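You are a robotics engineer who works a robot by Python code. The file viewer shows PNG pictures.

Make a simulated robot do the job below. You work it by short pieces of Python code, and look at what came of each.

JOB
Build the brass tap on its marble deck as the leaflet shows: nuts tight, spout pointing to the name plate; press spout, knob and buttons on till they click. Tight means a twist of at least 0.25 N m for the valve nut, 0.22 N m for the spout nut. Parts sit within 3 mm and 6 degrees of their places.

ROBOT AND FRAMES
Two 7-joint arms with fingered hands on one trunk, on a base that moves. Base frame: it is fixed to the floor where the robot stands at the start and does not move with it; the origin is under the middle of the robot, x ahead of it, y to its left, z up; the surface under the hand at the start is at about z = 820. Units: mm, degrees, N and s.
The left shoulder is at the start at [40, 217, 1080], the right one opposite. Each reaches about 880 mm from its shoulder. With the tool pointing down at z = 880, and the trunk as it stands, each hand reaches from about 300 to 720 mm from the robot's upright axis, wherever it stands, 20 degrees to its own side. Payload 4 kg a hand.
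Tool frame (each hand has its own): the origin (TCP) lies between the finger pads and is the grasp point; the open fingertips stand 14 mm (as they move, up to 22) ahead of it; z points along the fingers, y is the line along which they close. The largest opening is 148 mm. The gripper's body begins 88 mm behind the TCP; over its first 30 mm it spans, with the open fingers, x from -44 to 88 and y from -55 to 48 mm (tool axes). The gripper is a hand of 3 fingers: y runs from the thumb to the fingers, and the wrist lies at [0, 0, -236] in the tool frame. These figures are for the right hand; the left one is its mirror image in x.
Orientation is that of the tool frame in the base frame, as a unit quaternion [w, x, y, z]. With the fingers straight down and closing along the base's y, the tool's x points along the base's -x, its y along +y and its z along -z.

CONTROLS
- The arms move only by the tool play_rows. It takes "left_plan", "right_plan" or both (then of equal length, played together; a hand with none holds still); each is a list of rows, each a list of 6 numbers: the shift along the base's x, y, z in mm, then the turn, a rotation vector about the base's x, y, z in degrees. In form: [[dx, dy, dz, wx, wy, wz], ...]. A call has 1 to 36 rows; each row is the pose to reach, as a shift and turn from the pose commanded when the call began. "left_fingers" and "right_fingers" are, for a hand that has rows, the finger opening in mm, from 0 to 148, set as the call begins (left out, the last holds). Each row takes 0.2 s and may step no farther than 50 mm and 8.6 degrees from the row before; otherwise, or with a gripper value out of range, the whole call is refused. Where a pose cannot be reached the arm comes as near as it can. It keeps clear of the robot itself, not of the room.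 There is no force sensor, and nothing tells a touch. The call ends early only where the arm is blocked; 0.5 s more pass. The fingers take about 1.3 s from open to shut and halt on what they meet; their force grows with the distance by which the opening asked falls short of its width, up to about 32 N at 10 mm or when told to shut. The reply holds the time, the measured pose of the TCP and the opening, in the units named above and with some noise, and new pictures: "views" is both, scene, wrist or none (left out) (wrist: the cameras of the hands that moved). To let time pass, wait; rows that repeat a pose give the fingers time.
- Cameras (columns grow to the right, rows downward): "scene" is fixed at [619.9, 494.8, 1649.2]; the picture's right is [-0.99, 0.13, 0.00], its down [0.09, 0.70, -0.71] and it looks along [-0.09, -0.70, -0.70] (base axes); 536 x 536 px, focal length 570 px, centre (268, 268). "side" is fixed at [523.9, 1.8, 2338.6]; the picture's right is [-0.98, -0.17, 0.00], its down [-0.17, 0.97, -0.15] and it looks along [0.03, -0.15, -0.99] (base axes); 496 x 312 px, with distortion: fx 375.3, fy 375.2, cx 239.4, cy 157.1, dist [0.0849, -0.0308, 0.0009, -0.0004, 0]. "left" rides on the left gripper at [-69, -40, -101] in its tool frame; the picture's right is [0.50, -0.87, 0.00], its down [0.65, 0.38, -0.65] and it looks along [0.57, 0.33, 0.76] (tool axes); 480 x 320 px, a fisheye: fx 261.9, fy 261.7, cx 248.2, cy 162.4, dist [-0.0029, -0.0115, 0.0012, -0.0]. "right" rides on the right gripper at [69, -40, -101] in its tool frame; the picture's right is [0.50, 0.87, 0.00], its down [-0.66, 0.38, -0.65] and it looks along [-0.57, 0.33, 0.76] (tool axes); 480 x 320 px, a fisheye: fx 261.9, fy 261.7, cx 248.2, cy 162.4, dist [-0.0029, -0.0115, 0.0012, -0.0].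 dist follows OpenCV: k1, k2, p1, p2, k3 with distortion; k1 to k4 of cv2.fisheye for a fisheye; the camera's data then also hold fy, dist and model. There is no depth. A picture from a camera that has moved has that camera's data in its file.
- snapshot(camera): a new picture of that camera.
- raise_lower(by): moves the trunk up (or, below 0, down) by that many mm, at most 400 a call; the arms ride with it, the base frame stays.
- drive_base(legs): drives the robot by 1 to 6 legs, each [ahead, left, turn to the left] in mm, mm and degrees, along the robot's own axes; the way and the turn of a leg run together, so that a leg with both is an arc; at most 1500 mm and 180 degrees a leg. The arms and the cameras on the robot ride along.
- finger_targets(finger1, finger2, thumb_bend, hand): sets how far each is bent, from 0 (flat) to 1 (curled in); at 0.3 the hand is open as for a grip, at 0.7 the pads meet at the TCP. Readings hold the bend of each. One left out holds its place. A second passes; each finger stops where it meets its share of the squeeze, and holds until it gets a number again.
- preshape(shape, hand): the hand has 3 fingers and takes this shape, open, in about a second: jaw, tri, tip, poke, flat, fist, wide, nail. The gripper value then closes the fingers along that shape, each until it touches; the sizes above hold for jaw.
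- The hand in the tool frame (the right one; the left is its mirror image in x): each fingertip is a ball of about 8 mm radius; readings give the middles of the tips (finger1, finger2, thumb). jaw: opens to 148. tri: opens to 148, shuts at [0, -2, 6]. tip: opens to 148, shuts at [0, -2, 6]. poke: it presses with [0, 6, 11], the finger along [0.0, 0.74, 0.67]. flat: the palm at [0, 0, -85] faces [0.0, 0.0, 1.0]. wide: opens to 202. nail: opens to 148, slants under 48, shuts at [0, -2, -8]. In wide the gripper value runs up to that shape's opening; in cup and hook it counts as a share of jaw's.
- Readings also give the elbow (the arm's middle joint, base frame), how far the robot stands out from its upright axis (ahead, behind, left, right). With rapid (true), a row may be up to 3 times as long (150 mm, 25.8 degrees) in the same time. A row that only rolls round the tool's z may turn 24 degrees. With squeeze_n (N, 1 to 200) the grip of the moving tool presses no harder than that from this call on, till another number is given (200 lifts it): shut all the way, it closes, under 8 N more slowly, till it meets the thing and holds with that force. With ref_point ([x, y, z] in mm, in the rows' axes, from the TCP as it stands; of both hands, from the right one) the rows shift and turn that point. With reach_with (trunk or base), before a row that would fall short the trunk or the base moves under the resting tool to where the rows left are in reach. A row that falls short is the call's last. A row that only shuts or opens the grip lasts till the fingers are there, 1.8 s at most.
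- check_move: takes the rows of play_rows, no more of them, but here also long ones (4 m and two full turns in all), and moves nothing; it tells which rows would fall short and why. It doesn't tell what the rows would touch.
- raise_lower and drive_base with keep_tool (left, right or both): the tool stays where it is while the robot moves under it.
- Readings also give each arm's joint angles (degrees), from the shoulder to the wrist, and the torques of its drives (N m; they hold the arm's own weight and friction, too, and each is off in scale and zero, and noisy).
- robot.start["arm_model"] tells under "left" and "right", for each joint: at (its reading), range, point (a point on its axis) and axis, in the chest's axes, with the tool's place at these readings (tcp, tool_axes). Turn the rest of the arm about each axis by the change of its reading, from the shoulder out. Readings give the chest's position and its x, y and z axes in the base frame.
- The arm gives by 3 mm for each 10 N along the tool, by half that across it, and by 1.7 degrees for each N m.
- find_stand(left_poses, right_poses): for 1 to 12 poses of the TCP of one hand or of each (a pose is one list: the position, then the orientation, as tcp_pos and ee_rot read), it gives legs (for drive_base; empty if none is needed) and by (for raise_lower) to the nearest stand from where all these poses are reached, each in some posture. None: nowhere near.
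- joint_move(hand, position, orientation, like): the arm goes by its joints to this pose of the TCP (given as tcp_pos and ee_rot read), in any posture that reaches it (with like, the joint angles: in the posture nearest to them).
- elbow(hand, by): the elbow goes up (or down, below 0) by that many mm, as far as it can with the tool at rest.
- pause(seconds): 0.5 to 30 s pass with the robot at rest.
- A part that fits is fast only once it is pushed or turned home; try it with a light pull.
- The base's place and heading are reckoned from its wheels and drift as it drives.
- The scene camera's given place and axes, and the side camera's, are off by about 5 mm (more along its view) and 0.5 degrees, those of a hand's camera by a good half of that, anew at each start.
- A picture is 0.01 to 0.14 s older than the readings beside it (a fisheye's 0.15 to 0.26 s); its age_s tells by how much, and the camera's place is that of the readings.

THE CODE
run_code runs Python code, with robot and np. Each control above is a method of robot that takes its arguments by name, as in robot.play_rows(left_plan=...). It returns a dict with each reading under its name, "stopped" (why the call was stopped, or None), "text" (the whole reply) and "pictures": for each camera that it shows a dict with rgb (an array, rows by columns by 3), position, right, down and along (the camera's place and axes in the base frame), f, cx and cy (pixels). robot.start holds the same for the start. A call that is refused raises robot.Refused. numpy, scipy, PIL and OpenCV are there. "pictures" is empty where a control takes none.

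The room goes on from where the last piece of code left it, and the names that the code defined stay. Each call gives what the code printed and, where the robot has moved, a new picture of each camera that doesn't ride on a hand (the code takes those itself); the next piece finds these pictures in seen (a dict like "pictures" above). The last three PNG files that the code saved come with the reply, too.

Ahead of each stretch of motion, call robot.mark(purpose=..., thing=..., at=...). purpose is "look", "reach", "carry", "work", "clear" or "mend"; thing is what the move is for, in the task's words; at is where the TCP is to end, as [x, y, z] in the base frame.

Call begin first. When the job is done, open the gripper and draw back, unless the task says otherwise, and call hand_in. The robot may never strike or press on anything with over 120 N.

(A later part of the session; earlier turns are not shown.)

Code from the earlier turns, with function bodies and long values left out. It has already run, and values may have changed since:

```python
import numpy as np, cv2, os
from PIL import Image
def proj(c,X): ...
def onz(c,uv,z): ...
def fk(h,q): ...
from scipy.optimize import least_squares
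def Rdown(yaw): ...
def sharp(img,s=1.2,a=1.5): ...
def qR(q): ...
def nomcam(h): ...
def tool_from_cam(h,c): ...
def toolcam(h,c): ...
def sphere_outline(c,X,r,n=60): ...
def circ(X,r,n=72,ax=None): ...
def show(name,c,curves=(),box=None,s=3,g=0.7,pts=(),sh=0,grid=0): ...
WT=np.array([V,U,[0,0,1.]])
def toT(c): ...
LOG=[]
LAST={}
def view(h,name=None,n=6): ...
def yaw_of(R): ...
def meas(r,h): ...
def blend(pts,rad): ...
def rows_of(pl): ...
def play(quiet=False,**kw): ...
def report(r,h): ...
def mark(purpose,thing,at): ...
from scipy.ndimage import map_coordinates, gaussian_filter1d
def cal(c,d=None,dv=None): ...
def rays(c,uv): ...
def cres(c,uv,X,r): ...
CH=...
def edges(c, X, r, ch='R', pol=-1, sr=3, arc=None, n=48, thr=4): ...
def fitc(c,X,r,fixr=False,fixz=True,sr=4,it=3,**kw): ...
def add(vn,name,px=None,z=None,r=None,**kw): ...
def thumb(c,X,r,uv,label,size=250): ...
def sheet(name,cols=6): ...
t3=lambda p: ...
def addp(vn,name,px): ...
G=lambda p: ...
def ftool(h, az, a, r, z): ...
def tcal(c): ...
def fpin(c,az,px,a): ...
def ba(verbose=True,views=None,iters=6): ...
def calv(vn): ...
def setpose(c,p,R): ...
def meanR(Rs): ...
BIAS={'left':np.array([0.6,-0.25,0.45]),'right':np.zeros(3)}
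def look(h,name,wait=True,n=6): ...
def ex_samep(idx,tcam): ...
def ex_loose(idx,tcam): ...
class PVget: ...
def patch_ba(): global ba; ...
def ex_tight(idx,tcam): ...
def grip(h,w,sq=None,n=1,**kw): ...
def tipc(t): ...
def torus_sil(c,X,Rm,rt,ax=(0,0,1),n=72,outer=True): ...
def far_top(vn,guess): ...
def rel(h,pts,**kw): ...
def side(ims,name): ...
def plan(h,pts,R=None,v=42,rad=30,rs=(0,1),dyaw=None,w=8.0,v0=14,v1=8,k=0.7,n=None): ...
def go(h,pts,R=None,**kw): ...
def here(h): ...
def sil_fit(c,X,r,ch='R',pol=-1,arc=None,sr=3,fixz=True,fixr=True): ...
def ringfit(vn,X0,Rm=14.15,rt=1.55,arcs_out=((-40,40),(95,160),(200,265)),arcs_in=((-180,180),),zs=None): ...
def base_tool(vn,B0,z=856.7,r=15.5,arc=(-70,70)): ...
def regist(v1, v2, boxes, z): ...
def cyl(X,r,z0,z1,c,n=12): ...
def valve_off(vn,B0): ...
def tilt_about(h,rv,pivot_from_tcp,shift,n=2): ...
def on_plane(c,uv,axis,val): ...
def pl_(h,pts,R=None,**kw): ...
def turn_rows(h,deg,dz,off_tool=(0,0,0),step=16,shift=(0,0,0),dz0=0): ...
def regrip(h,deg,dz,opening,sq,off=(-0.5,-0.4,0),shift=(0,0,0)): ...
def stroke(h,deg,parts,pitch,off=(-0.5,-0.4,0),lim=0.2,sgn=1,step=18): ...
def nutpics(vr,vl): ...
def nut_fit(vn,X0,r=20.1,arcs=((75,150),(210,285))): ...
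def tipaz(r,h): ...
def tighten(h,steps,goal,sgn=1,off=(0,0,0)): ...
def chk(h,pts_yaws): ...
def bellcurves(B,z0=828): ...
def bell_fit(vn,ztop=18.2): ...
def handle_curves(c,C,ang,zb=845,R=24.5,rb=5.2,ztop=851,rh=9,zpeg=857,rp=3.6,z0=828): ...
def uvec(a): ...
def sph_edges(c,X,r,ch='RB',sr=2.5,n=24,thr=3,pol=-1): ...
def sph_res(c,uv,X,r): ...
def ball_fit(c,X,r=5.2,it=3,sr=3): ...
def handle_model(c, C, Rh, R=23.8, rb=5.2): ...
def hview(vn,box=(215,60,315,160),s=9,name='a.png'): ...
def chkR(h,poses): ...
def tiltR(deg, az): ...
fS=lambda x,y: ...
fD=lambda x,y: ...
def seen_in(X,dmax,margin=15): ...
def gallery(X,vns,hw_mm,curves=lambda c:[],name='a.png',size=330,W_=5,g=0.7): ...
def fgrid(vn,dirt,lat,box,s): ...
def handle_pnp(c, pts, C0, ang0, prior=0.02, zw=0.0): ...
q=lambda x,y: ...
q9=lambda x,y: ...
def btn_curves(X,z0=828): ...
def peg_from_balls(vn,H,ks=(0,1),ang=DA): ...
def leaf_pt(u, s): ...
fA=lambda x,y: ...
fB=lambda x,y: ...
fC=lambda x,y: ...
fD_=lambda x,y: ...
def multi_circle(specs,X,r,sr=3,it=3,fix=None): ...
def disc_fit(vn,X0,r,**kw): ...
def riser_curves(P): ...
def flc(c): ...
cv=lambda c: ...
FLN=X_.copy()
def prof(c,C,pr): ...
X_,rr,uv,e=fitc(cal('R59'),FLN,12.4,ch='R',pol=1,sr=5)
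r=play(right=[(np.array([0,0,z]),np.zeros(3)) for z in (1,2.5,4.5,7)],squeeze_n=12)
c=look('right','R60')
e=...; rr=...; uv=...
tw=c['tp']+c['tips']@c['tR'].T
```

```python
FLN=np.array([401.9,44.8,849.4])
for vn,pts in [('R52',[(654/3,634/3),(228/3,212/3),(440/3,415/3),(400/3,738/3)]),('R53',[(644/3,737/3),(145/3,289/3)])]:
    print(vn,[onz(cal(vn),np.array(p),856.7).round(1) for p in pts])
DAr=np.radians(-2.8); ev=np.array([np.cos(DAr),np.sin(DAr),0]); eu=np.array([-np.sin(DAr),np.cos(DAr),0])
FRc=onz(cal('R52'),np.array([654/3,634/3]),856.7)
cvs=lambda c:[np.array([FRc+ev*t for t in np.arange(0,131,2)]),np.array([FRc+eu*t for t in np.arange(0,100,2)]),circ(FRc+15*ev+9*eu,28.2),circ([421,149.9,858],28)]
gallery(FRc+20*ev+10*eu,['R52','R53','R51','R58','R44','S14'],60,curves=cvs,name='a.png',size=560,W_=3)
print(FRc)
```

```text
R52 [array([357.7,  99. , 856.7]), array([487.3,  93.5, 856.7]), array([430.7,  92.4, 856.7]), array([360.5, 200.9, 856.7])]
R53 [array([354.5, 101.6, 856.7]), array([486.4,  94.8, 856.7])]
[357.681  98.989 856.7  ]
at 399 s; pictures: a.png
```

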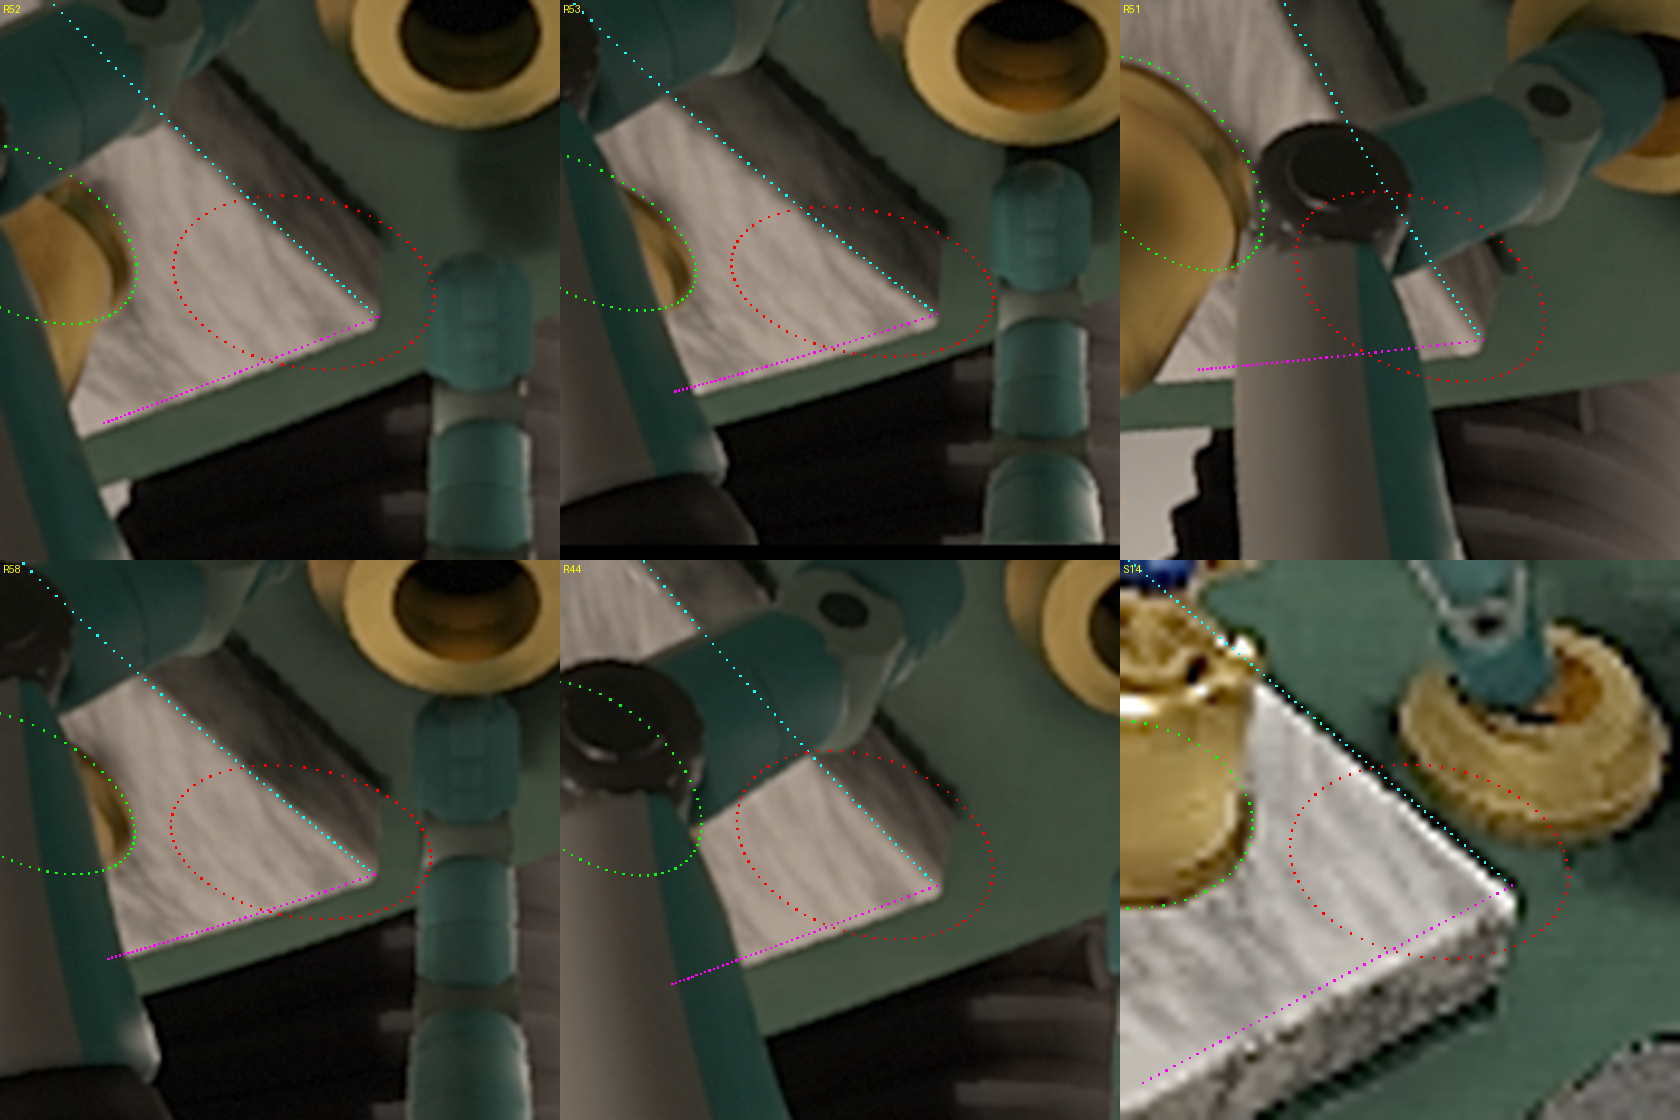

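```python
FRc=np.array([354.3,99.5,856.7]); FC=FRc+18*ev+9*eu; print(FC)
ex=uvec(267.2)
def tipsW(p,R,w):
    rho=w/2+8
    return p+np.array([[rho*.866,rho*.5,6],[-rho*.866,rho*.5,6],[0,-rho,6]])@R.T
Rw=tiltR(10,267.2)@Rdown(177.2)
def wallpose(F,top,w=21,xt=3.3,d=6.5):
    t=tipsW(np.zeros(3),Rw,w)[2]
    return np.array([F[0],F[1],top-d])+xt*ex-t
Pw=wallpose(FLN,849.4); print(Pw, (tipsW(Pw,Rw,21)-FLN).round(1))
Pc=Pw+np.array([FC[0]-FLN[0],FC[1]-FLN[1],856.7-829.7])
Rr=tiltR(22,87.2)@Rdown(177.2)
def rimpose(F,zb,w=50,zf=0.5):
    t=tipsW(np.zeros(3),Rr,w); m=t[:2].mean(0)
    return np.array([F[0],F[1],zb+zf])+19*ex-m
Pr=rimpose(FC,856.7); print(Pr,(tipsW(Pr,Rr,50)-FC).round(1))
print(chkR('right',[(Pw+[0,0,25],Rw),(Pw,Rw),(Pw+[0,0,35],Rw),(Pc,Rw),(Pc+[0,0,25],Rw),(Pr,Rr),(Pr+[0,0,95],Rr)]))
```

```text
[372.718 107.61  856.7  ]
[400.9    24.347 852.021] [[ 14.5 -31.4  -1.7]
 [-17.5 -29.8  -1.7]
 [ -0.2  -3.3  -6.5]]
[372.428 101.668 868.944] [[ 27.6 -20.4   0.5]
 [-29.5 -17.6   0.5]
 [  1.3  26.9  19. ]]
every row is in reach
right fingertips at the last pose, as now bent (base frame): [[274.0, -285.0, 955.0], [262.0, -262.0, 955.0], [288.0, -264.0, 964.0]]
at 399 s; pictures: scene, side
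```

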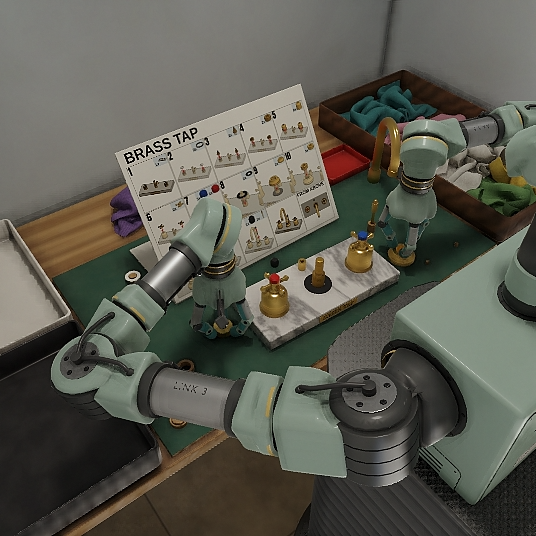

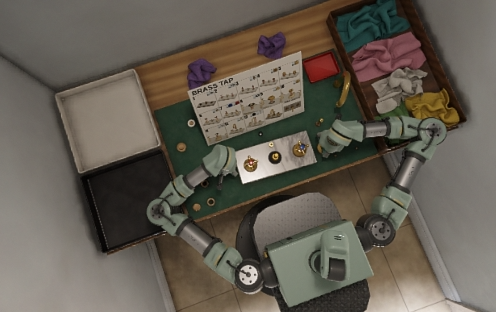

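```python
mark('mend','flange',Pw)
p=here('right')
r=go('right',[[p[0],p[1]-2,874],Pw+[0,0,22],Pw+[0,0,17]],Rw,f=21,v=8,v0=6,v1=4,rad=6,rs=(0.1,0.9),squeeze_n=20)
c=look('right','R61'); print(c['tips'],LAST['r']['right_bend'])
X_,rr,uv,e=fitc(cal('R61'),FLN,12.4,ch='R',pol=1,sr=5); print(X_.round(1),round(rr,2),len(uv),round(e,2))
X2,rr,uv,e=fitc(cal('R61'),FLN,20,ch='R',pol=-1,sr=4); print(X2.round(1),round(rr,2),len(uv),round(e,2))
tw=c['tp']+c['tips']@c['tR'].T; print((tw-FLN).round(1))
show('a.png',cal('R61'),curves=[circ(FLN,12.4),circ(FLN,20)],s=4,sh=0.5,box=(60,20,420,280),g=0.55)
```

```text
t=401.7 right p=[399.9  24.7 869.7] err=[-2.6 -0.2  2. ] yaw=177.1 rerr=[-0.09 -0.01 -0.12] w=22.6 q=[103.9, 50.5, -103.9, 131.0, -123.5, 112.2, -44.0]
   tips=[[15.9, 9.5, 5.9], [-15.9, 9.9, 5.6], [0.4, -17.5, 5.5]] tq=[13.34, -2.16, 5.58, -1.32, -0.07, 0.04, -0.04]
R61 tcp [399.3   24.84 869.75] err [-3.2  -0.11  2.02] rerr [-0.09  0.03 -0.19] read-cam [ 3.26  1.59 -0.24] w 22.6
[[ 15.9   9.5   5.9]
 [-15.9   9.9   5.6]
 [  0.4 -17.5   5.5]] [0.64, 0.64, 0.64]
[401.1  45.6 849.4] 11.43 23 0.41
[400.1  44.7 849.4] 20.22 19 0.22
[[ 12.7 -31.2  16.2]
 [-19.  -29.8  16.6]
 [ -1.4  -3.7  11.9]]
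at 402 s; pictures: scene, side, a.png
```

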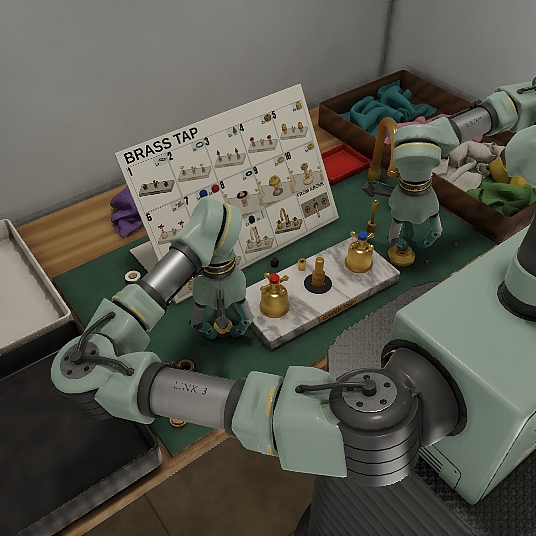

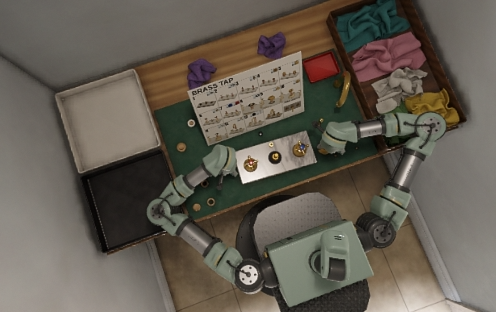

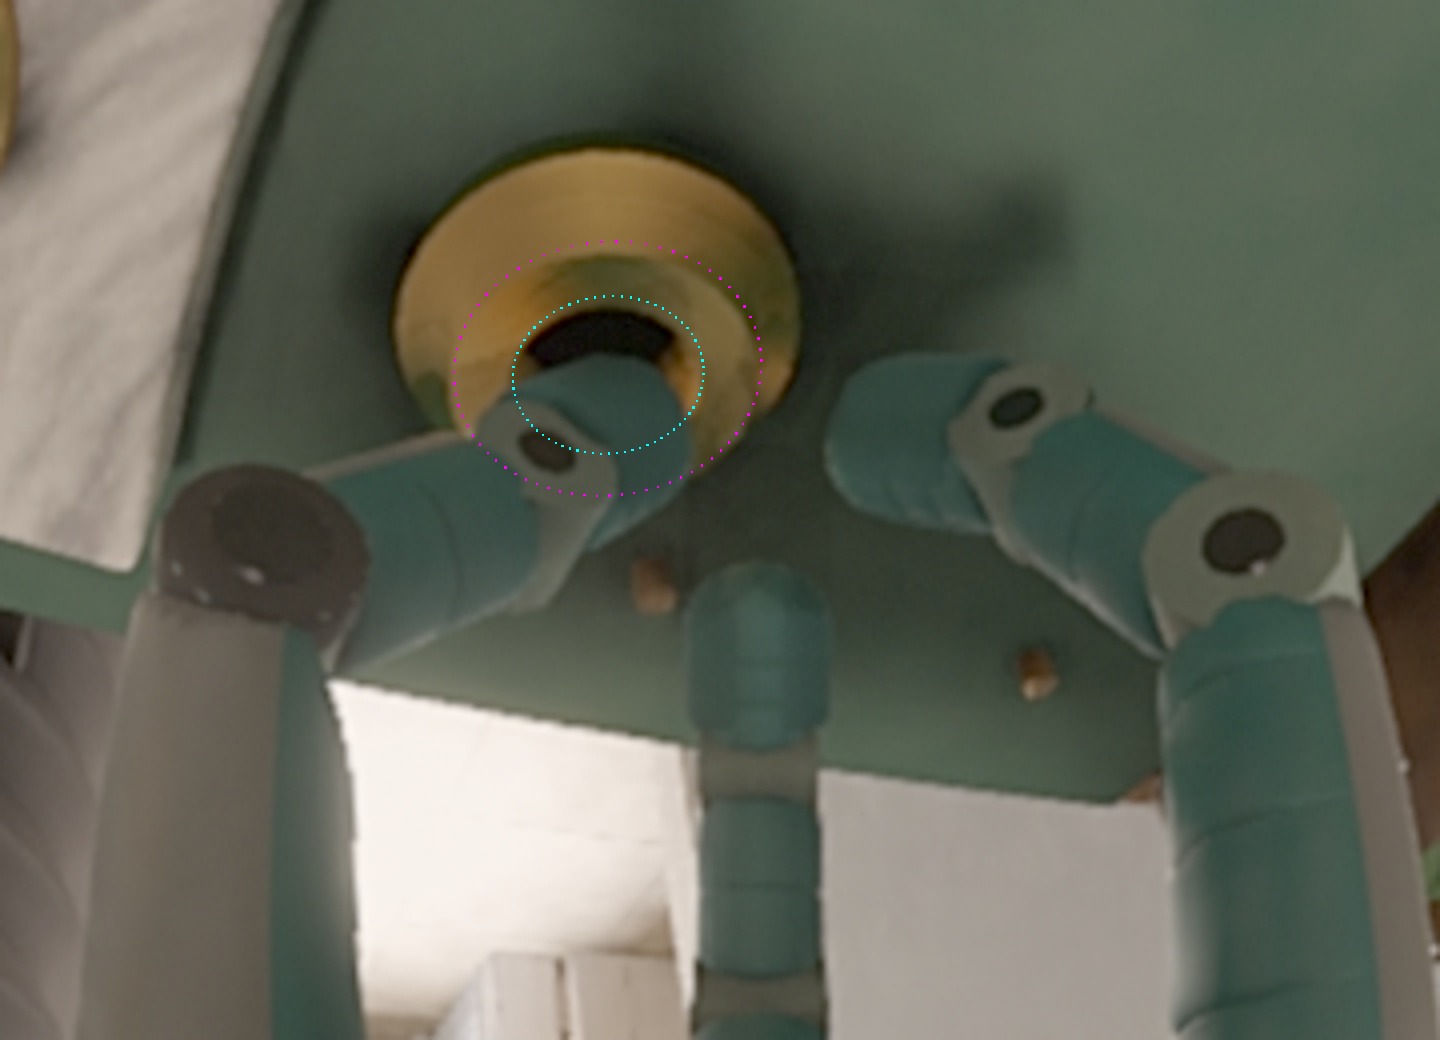

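```python
r=rel('right',[[-0.2,0.4,-9],[-0.2,0,-18.3]],v=6,v0=6,v1=4,rad=2,squeeze_n=20)
r=grip('right',0,20)
c=look('right','R62'); print(c['tips'],LAST['r']['right_bend'])
F62=np.array([400.1,44.7,849.4])
tw=c['tp']+c['tips']@c['tR'].T; print((tw-F62).round(1))
im1=show(None,cal('R62'),curves=[circ(F62,12.4),circ(F62,20),circ(F62-[0,0,13.7],28.2)],s=3,sh=0.5,box=(60,20,360,280),g=0.55)
im1.save('a.png')
```

```text
t=403.4 right p=[399.   24.6 850.7] err=[-3.3 -0.4  1.3] yaw=177.0 rerr=[-0.1  -0.01 -0.18] w=22.6 q=[101.5, 50.4, -104.7, 131.0, -125.6, 110.6, -42.5]
   tips=[[15.9, 9.5, 5.9], [-15.9, 9.9, 5.6], [0.0, -18.2, 5.0]] tq=[13.01, -1.09, 5.33, -0.55, -0.08, -0.1, -0.04]
t=404.6 right p=[398.4  24.4 850.9] err=[-3.9 -0.5  1.5] yaw=177.0 rerr=[-0.2  -0.07 -0.17] w=13.5 q=[101.5, 50.3, -104.8, 131.1, -125.6, 110.7, -42.5]
   tips=[[4.7, 7.0, 2.9], [-7.9, 6.9, 4.3], [0.1, -15.0, 5.1]] tq=[13.72, -2.12, 5.24, -1.19, -0.13, -0.22, -0.08]
R62 tcp [399.38  23.82 850.88] err [-2.91 -1.12  1.46] rerr [-0.32  0.09 -0.25] read-cam [0.88 2.06 0.54] w 13.5
[[  3.9   6.3   1.4]
 [ -7.9   6.9   4.3]
 [ -0.1 -14.1   4.6]] [0.71, 0.7, 0.66]
[[  2.8 -27.5   1.2]
 [ -9.  -28.   -1.5]
 [ -0.1  -7.8  -5.6]]
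at 405 s; pictures: scene, side, a.png
```

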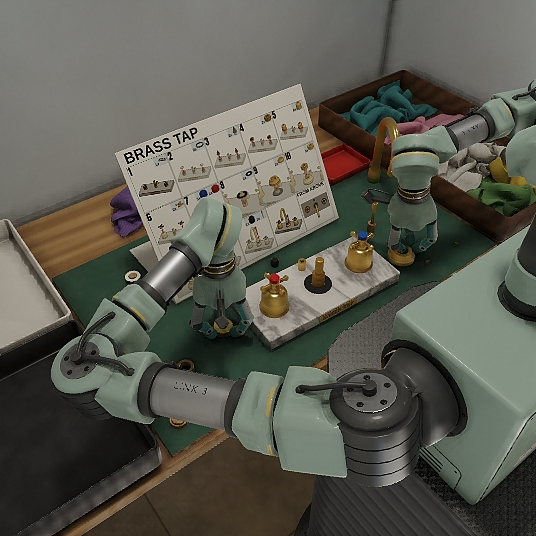

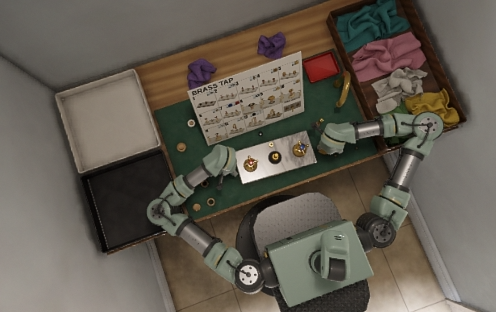

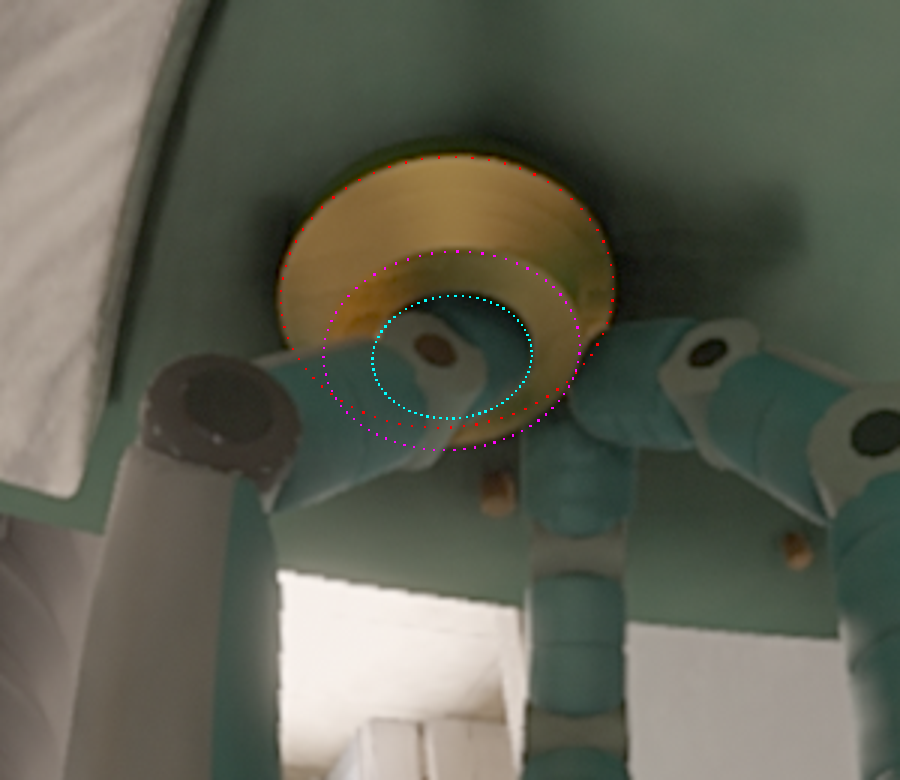

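```python
mark('carry','flange',Pw+[0,0,8])
r=play(right=[(np.array([0,0,z]),np.zeros(3)) for z in (1.5,4,8)],squeeze_n=20)
c=look('right','R63'); print(c['tips'],LAST['r']['right_bend'],LAST['r']['right_joint torques'])
F63=F62+(c['tp']-cal('R62')['tp'])
im2=show(None,cal('R63'),curves=[circ(F63,12.4),circ(F63,20),circ(F63-[0,0,13.7],28.2)],s=3,sh=0.5,box=(60,20,360,280),g=0.55)
side([im1,im2],'a.png')
```

```text
t=406.2 right p=[400.4  23.6 858. ] err=[-1.9 -1.3  0.6] yaw=177.1 rerr=[-0.09 -0.01 -0.12] w=12.6 q=[102.4, 50.3, -104.4, 131.0, -124.8, 111.3, -43.0]
   tips=[[3.8, 4.8, 2.0], [-7.5, 5.4, 2.6], [-0.5, -12.1, 5.1]] tq=[14.61, -1.32, 5.88, -1.27, 0.08, 0.21, -0.08]
R63 tcp [399.75  24.01 859.06] err [-2.55 -0.94  1.64] rerr [-0.11 -0.02 -0.2 ] read-cam [ 3.42  0.54 -1.26] w 12.6
[[  3.8   4.8   2. ]
 [ -7.5   5.4   2.6]
 [ -0.5 -12.1   5.1]] [0.72, 0.71, 0.66] [13.89, -1.18, 5.49, -0.87, 0.03, 0.21, -0.05]
at 407 s; pictures: scene, side, a.png
```

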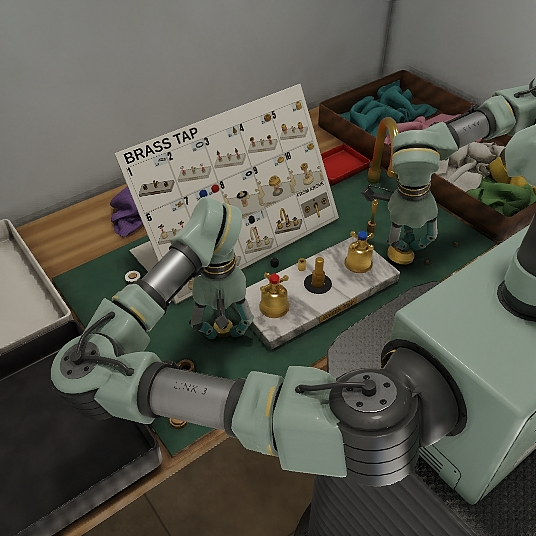

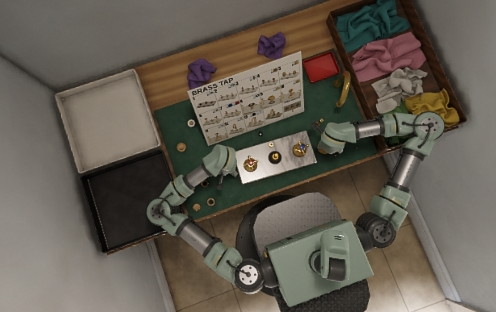

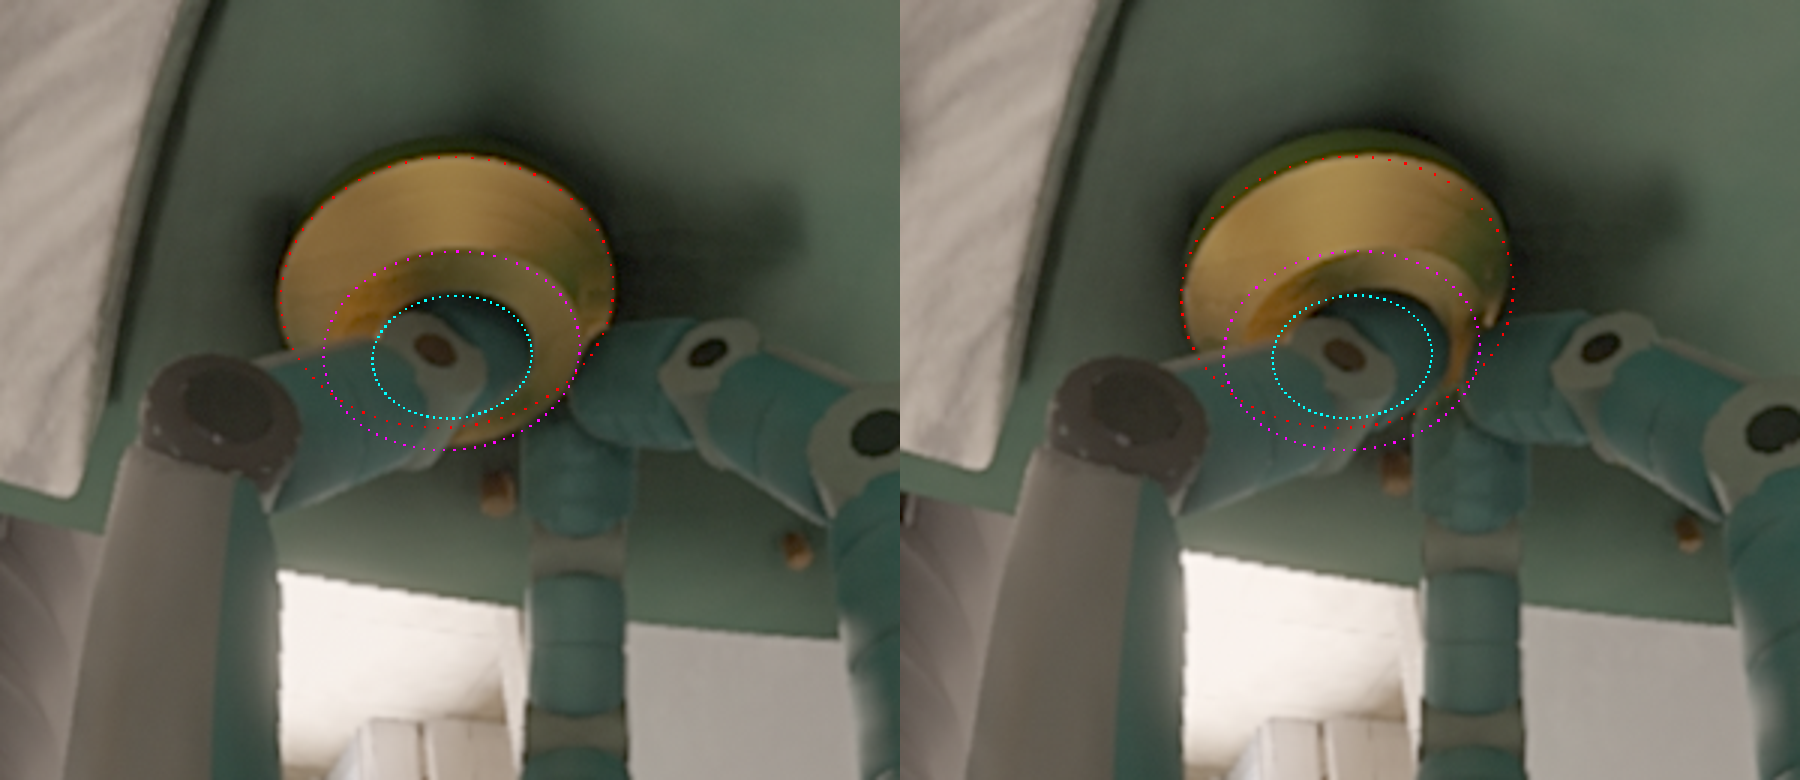

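```python
def ring3(C,ax,r,h,th):
    ax=np.array(ax,float)/np.linalg.norm(ax); a=np.cross([0,1.,0],ax); a/=np.linalg.norm(a); b=np.cross(ax,a)
    e=np.cos(th)[:,None]*a+np.sin(th)[:,None]*b
    return C+h*ax+r*e, e
def edges3(c,C,ax,r,h,azs,ch,pol,sr,thr=3):
    th=np.radians(np.array(azs,float)); Q,e=ring3(C,ax,r,h,th); Q2,_=ring3(C,ax,r,h,th+0.01)
    a=proj(c,Q); tt=proj(c,Q2)-a; tt/=np.linalg.norm(tt,axis=1,keepdims=True); nn=np.stack([tt[:,1],-tt[:,0]],1)
    nn*=np.sign(((proj(c,Q+0.1*e)-a)*nn).sum(1))[:,None]
    img=np.asarray(c['rgb'],float)@np.array(CH[ch],float); s=np.arange(-sr-2,sr+2.01,0.1); out=[]
    for i in range(len(th)):
        pr=0
        for k in (-0.7,0,0.7):
            p=a[i]+s[:,None]*nn[i]+k*tt[i]-0.5; pr=pr+map_coordinates(img,[p[:,1],p[:,0]],order=1,mode='nearest')/3
        g=gaussian_filter1d(pr,6,order=1)*10; g=np.abs(g) if pol==0 else g*pol
        j=np.argmax(np.where(np.abs(s)<=sr,g,-1e9))
        if g[j]>thr and abs(s[j])<sr-0.05: out.append(a[i]+s[j]*nn[i])
    return np.array(out).reshape(-1,2)
def dist2(c,C,ax,r,h,uv):
    Q,_=ring3(C,ax,r,h,np.linspace(0,2*np.pi,361)); P=proj(c,Q)
    d=np.linalg.norm(uv[:,None]-P[None],axis=2); j=np.clip(d.argmin(1),1,359); t=P[j+1]-P[j-1]; t/=np.linalg.norm(t,axis=1,keepdims=True)
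    return (uv-P[j])[:,0]*t[:,1]-(uv-P[j])[:,1]*t[:,0]
def fit3(c,C,ax,specs,srs=(5,3,2),fixed=None):
    p=np.r_[C,ax[0]/ax[2],ax[1]/ax[2]]
    for sr in srs:
        U=[edges3(c,p[:3],[p[3],p[4],1],r,h,azs,ch,pol,sr) for r,h,azs,ch,pol in specs]; U=[(u if fixed is None else u) for u in U]; p0=p.copy()
        f=lambda q:np.concatenate([dist2(c,q[:3],[q[3],q[4],1],s[0],s[1],u) for s,u in zip(specs,U) if len(u)]+[1e-3*(q-p0)])
        s=least_squares(f,p,loss='soft_l1',f_scale=0.3,x_scale=[1,1,1,.02,.02]); p=s.x
    ax=np.array([p[3],p[4],1]); ax/=np.linalg.norm(ax)
    return p[:3],ax,[len(u) for u in U],np.sqrt(np.mean(f(p)**2))
def flc(C,ax): return [ring3(C,ax,r,h,np.linspace(0,2*np.pi,72))[0] for r,h in ((12.4,0),(20,0),(28.2,-13.7),(28.2,-19.7))]
sp=[(28.2,-13.7,np.arange(-40,131,5),'R',-1),(20,0,np.arange(-30,91,6),'R',1),(12.4,0,np.arange(-60,70,8),'R',1)]
print(fit3(cal('R62'),F62,[0,0,1],sp))
ax0=np.array([0,-0.25,1.])
C3,a3,n_,e_=fit3(cal('R63'),F63+[0,-3,1],ax0,sp); print(C3,a3,np.degrees(np.arccos(a3[2])),n_,e_)
Q=flc(C3,a3)[3]; print('lowest',Q[Q[:,2].argmin()].round(1),'highest',Q[Q[:,2].argmax()].round(1))
show('a.png',cal('R63'),curves=flc(C3,a3),s=6,sh=0.5,box=(120,40,320,200),g=0.55)
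```

```text
(array([400.114,  44.372, 848.332]), array([ 0.03 , -0.033,  0.999]), [34, 9, 17], np.float64(0.4785996618279805))
[400.831  41.809 854.675] [-0.015 -0.216  0.976] 12.519405087713512 [34, 11, 11] 0.7352520268002171
lowest [398.1  18.7 829.3] highest [402.9  73.5 841.6]
at 407 s; pictures: a.png
```

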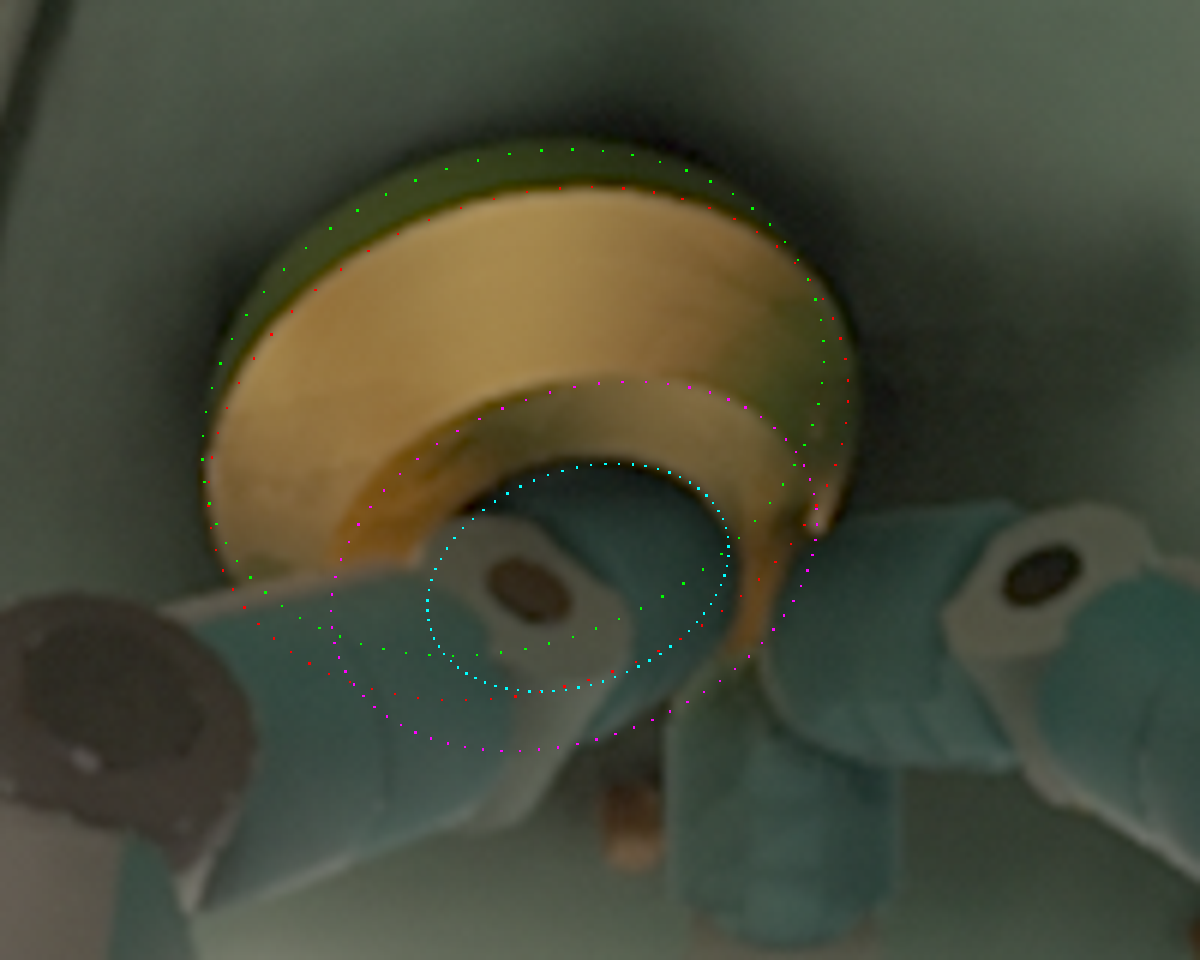

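```python
r=LAST['r']; print(r['trunk travel left (down, up)'],r['stands out'],WT@np.array(r['chest position']),r['robot x, y, heading'])
def rimpose2(F,zb,azo,tilt=22,w=50,zf=0.5):
    R=tiltR(tilt,azo+180)@Rdown(azo-90); t=tipsW(np.zeros(3),R,w); m=t[:2].mean(0)
    return np.array([F[0],F[1],zb+zf])+19*uvec(azo)-m,R
for u in (58,-25,-100):
    P,R=rimpose2([311,u],829.7,180); print(u,P.round(1)); print(chkR('right',[(P+[0,0,40],R),(P,R)]))
# fingertip shape against the r8 ball
ims=[]
for vn in ['R55','R57','R59','R53']:
    c=cal(vn); tw=c['tp']+c['tips']@c['tR'].T
    ims.append(show(None,c,curves=[circ(t,8,40,ax=t-c['position']) for t in tw],s=4,sh=0.7,box=(130,70,370,220),g=0.5))
im=Image.new('RGB',(1920,1200))
for i,t in enumerate(ims): im.paste(t,(960*(i%2),600*(i//2)))
im.save('a.png')
```

```text
[-255.0, 251.0] [496.0, 276.0, 495.0, 549.0] [  28.764  276.235 1085.8  ] [251.3, 119.1, -59.5]
58 [305.1  58.  841.9]
right hand would fall short: row 1, 2 (row 1: joint 4 at its end (1 is at the shoulder); short by 62.0 mm and 55.0 degrees; the last pose is in reach with the trunk moved by 200.0 mm; with reach_with the robot looks for a place from which the rows are in reach)
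right fingertips at the last pose, as now bent (base frame): [[195.0, -234.0, 838.0], [205.0, -229.0, 837.0], [207.0, -247.0, 841.0]]
-25 [305.1 -25.  841.9]
right hand would fall short: row 1, 2 (row 1: joint 4 at its end (1 is at the shoulder); short by 63.0 mm and 52.0 degrees; the last pose is in reach with the trunk moved by 200.0 mm; with reach_with the robot looks for a place from which the rows are in reach)
right fingertips at the last pose, as now bent (base frame): [[123.0, -275.0, 838.0], [133.0, -270.0, 837.0], [135.0, -288.0, 841.0]]
-100 [ 305.1 -100.   841.9]
right hand would fall short: row 1, 2 (row 1: joint 4 at its end (1 is at the shoulder); short by 80.0 mm and 46.0 degrees; the last pose is in reach with the trunk moved by 150.0 mm; with reach_with the robot looks for a place from which the rows are in reach)
right fingertips at the last pose, as now bent (base frame): [[58.0, -312.0, 838.0], [68.0, -307.0, 837.0], [70.0, -325.0, 841.0]]
at 407 s; pictures: scene, side, a.png
```

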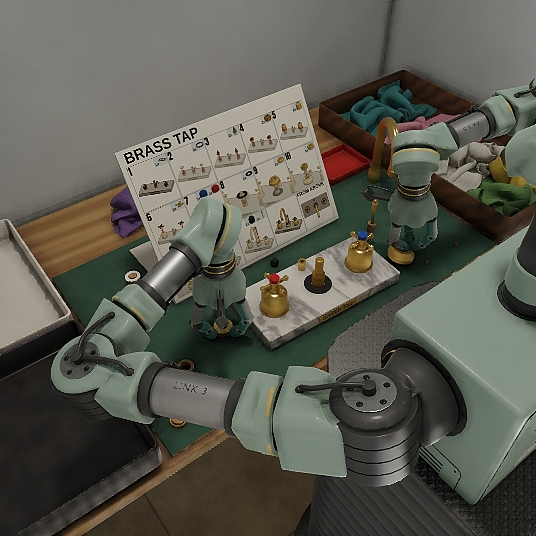

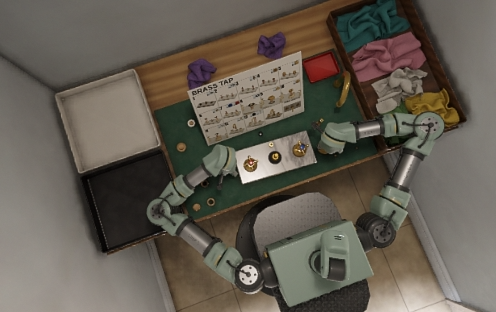

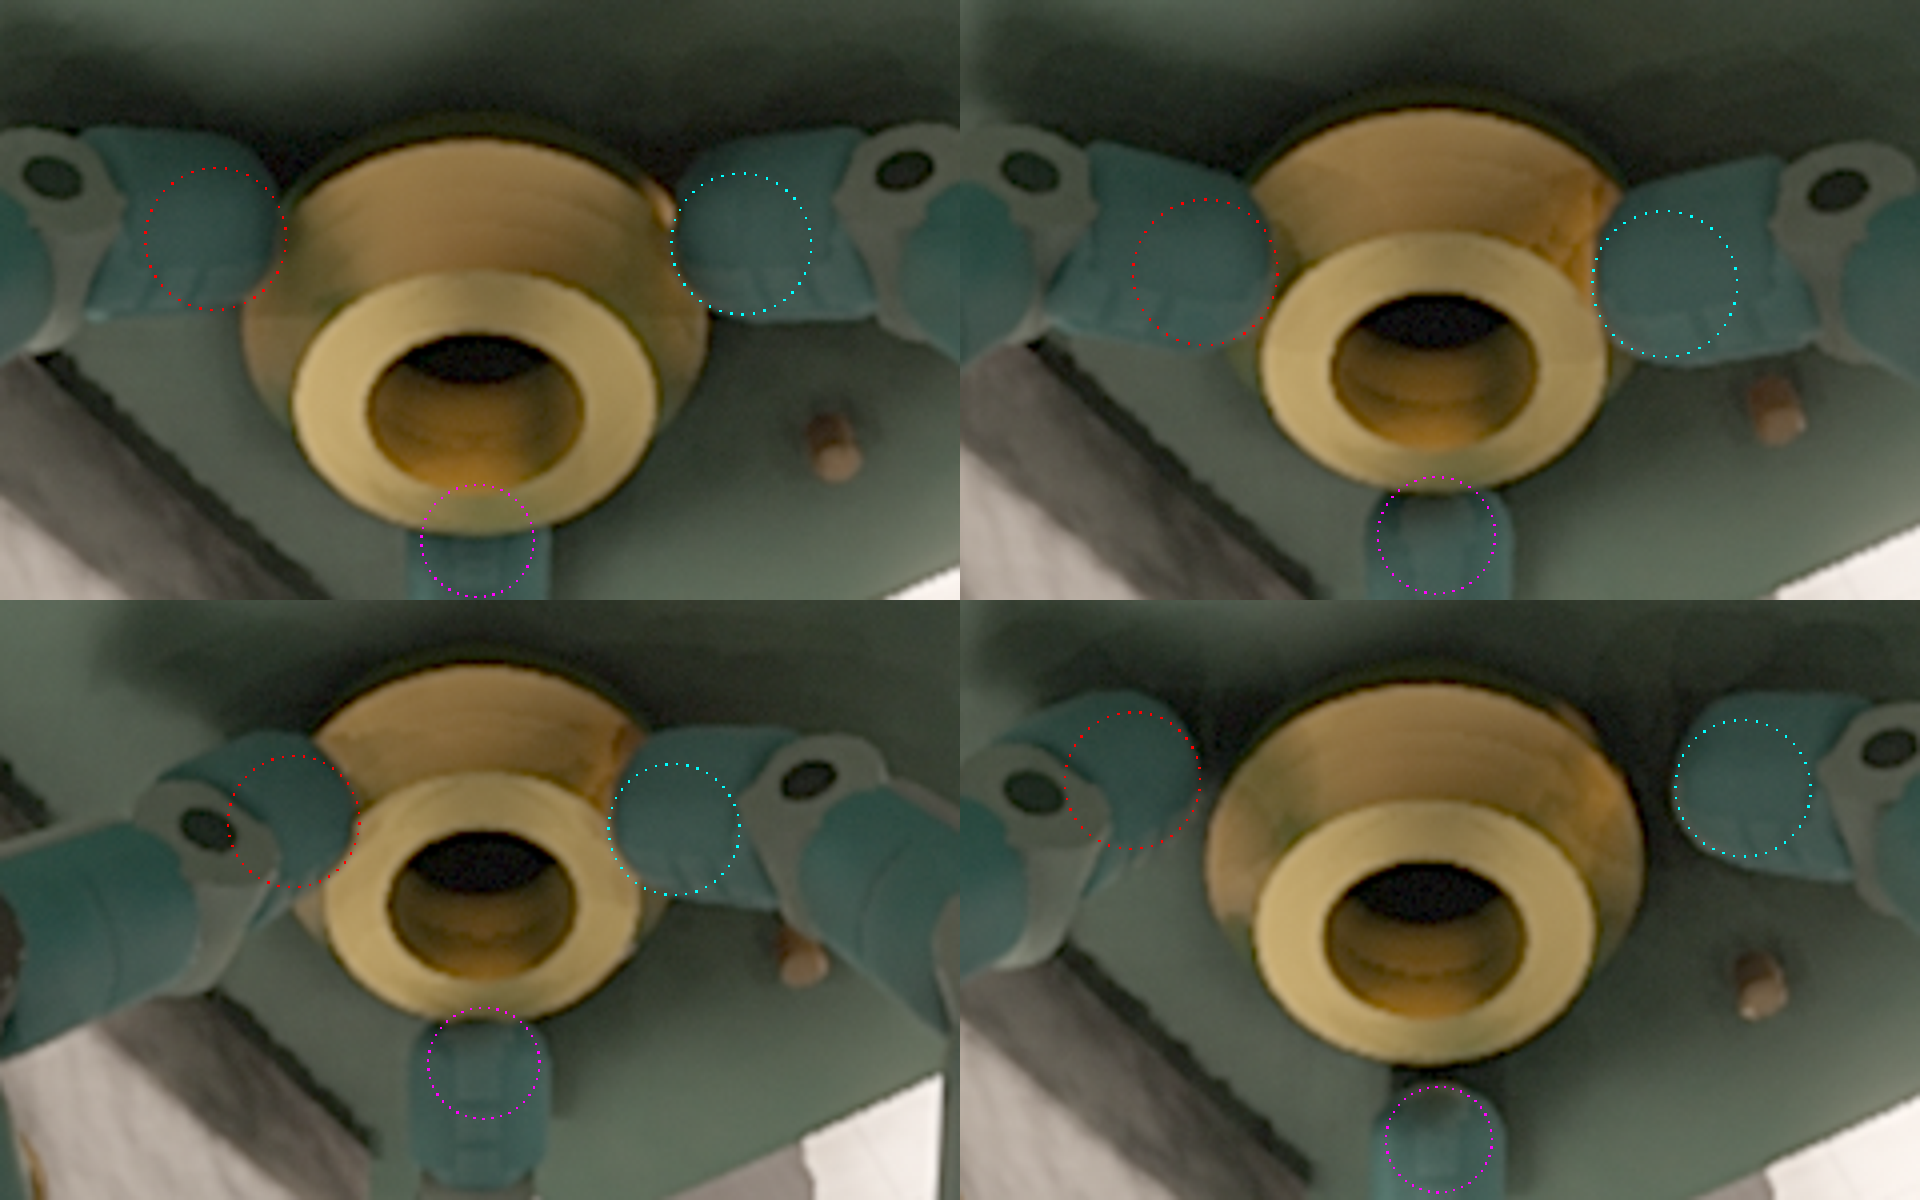

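```python
def line_edge(c,us,v0,z,ch='RB',span=14):
    img=np.asarray(c['rgb'],float); out=[]
    for u in us:
        vs=np.arange(v0-span,v0+span,0.1); P=np.stack([vs,0*vs+u,0*vs+z],1); uv=proj(c,P)-0.5
        if uv.min()<3 or uv[:,0].max()>img.shape[1]-3 or uv[:,1].max()>img.shape[0]-3: continue
        pr=np.stack([map_coordinates(img[...,k],[uv[:,1],uv[:,0]],order=1) for k in range(3)],1)
        g=np.linalg.norm(gaussian_filter1d(pr,8,axis=0,order=1),axis=1); j=g.argmax(); out.append((u,round(vs[j],1)))
    return out
for vn in ['R51','R52','R53','R58','R61','R63','R44']:
    print(vn,line_edge(cal(vn),[-60,-30,0,20,40,60,80,100,130],302,829.7))
pin=np.array([354.7,14.7,829.7])
gallery(pin+[0,0,4],['R53','R55','R61','R34'],15,curves=lambda c:[circ(pin,2.7,24),circ(pin+[0,0,8],2.7,24)],name='a.png',size=400,W_=4)
gallery(np.array([300,-20,825.]),['S14','D2'],60,curves=lambda c:[np.array([[302,u,829.7] for u in np.arange(-100,60,3)]),np.array([[290,u,822] for u in np.arange(-100,60,3)])],name='b.png',size=700,W_=2)
gallery(np.array([300,600,825.]),['S14','D2'],70,curves=lambda c:[np.array([[302,u,829.7] for u in np.arange(500,680,3)]),np.array([[290,u,822] for u in np.arange(500,680,3)])],name='c.png',size=700,W_=2)
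```

```text
R51 [(-60, np.float64(309.7)), (-30, np.float64(306.8)), (0, np.float64(306.2)), (20, np.float64(306.1)), (40, np.float64(290.0)), (60, np.float64(306.5)), (80, np.float64(305.6)), (100, np.float64(305.2)), (130, np.float64(304.8))]
R52 [(-60, np.float64(299.3)), (-30, np.float64(299.3)), (0, np.float64(307.5)), (20, np.float64(307.3)), (40, np.float64(307.2)), (60, np.float64(307.1)), (80, np.float64(307.1)), (100, np.float64(292.5)), (130, np.float64(306.3))]
R53 [(-60, np.float64(300.9)), (-30, np.float64(297.6)), (0, np.float64(306.5)), (20, np.float64(306.0)), (40, np.float64(305.9)), (60, np.float64(305.7)), (80, np.float64(305.8)), (100, np.float64(292.0)), (130, np.float64(297.7))]
R58 [(-60, np.float64(308.2)), (-30, np.float64(311.4)), (0, np.float64(305.1)), (20, np.float64(308.5)), (40, np.float64(308.2)), (60, np.float64(308.1)), (80, np.float64(307.9)), (100, np.float64(294.9)), (130, np.float64(303.2))]
R61 [(-60, np.float64(306.8)), (-30, np.float64(307.6)), (0, np.float64(306.2)), (20, np.float64(306.0)), (40, np.float64(305.8)), (60, np.float64(305.7)), (80, np.float64(308.7)), (100, np.float64(312.6)), (130, np.float64(303.9))]
R63 [(-60, np.float64(307.3)), (-30, np.float64(290.6)), (0, np.float64(306.9)), (20, np.float64(306.9)), (40, np.float64(306.8)), (60, np.float64(311.4)), (80, np.float64(289.0)), (100, np.float64(305.1)), (130, np.float64(304.2))]
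R44 [(-60, np.float64(309.0)), (-30, np.float64(306.8)), (0, np.float64(307.0)), (20, np.float64(307.1)), (40, np.float64(306.8)), (60, np.float64(304.2)), (80, np.float64(313.6)), (100, np.float64(306.2)), (130, np.float64(306.0))]
at 407 s; pictures: a.png, b.png, c.png
```

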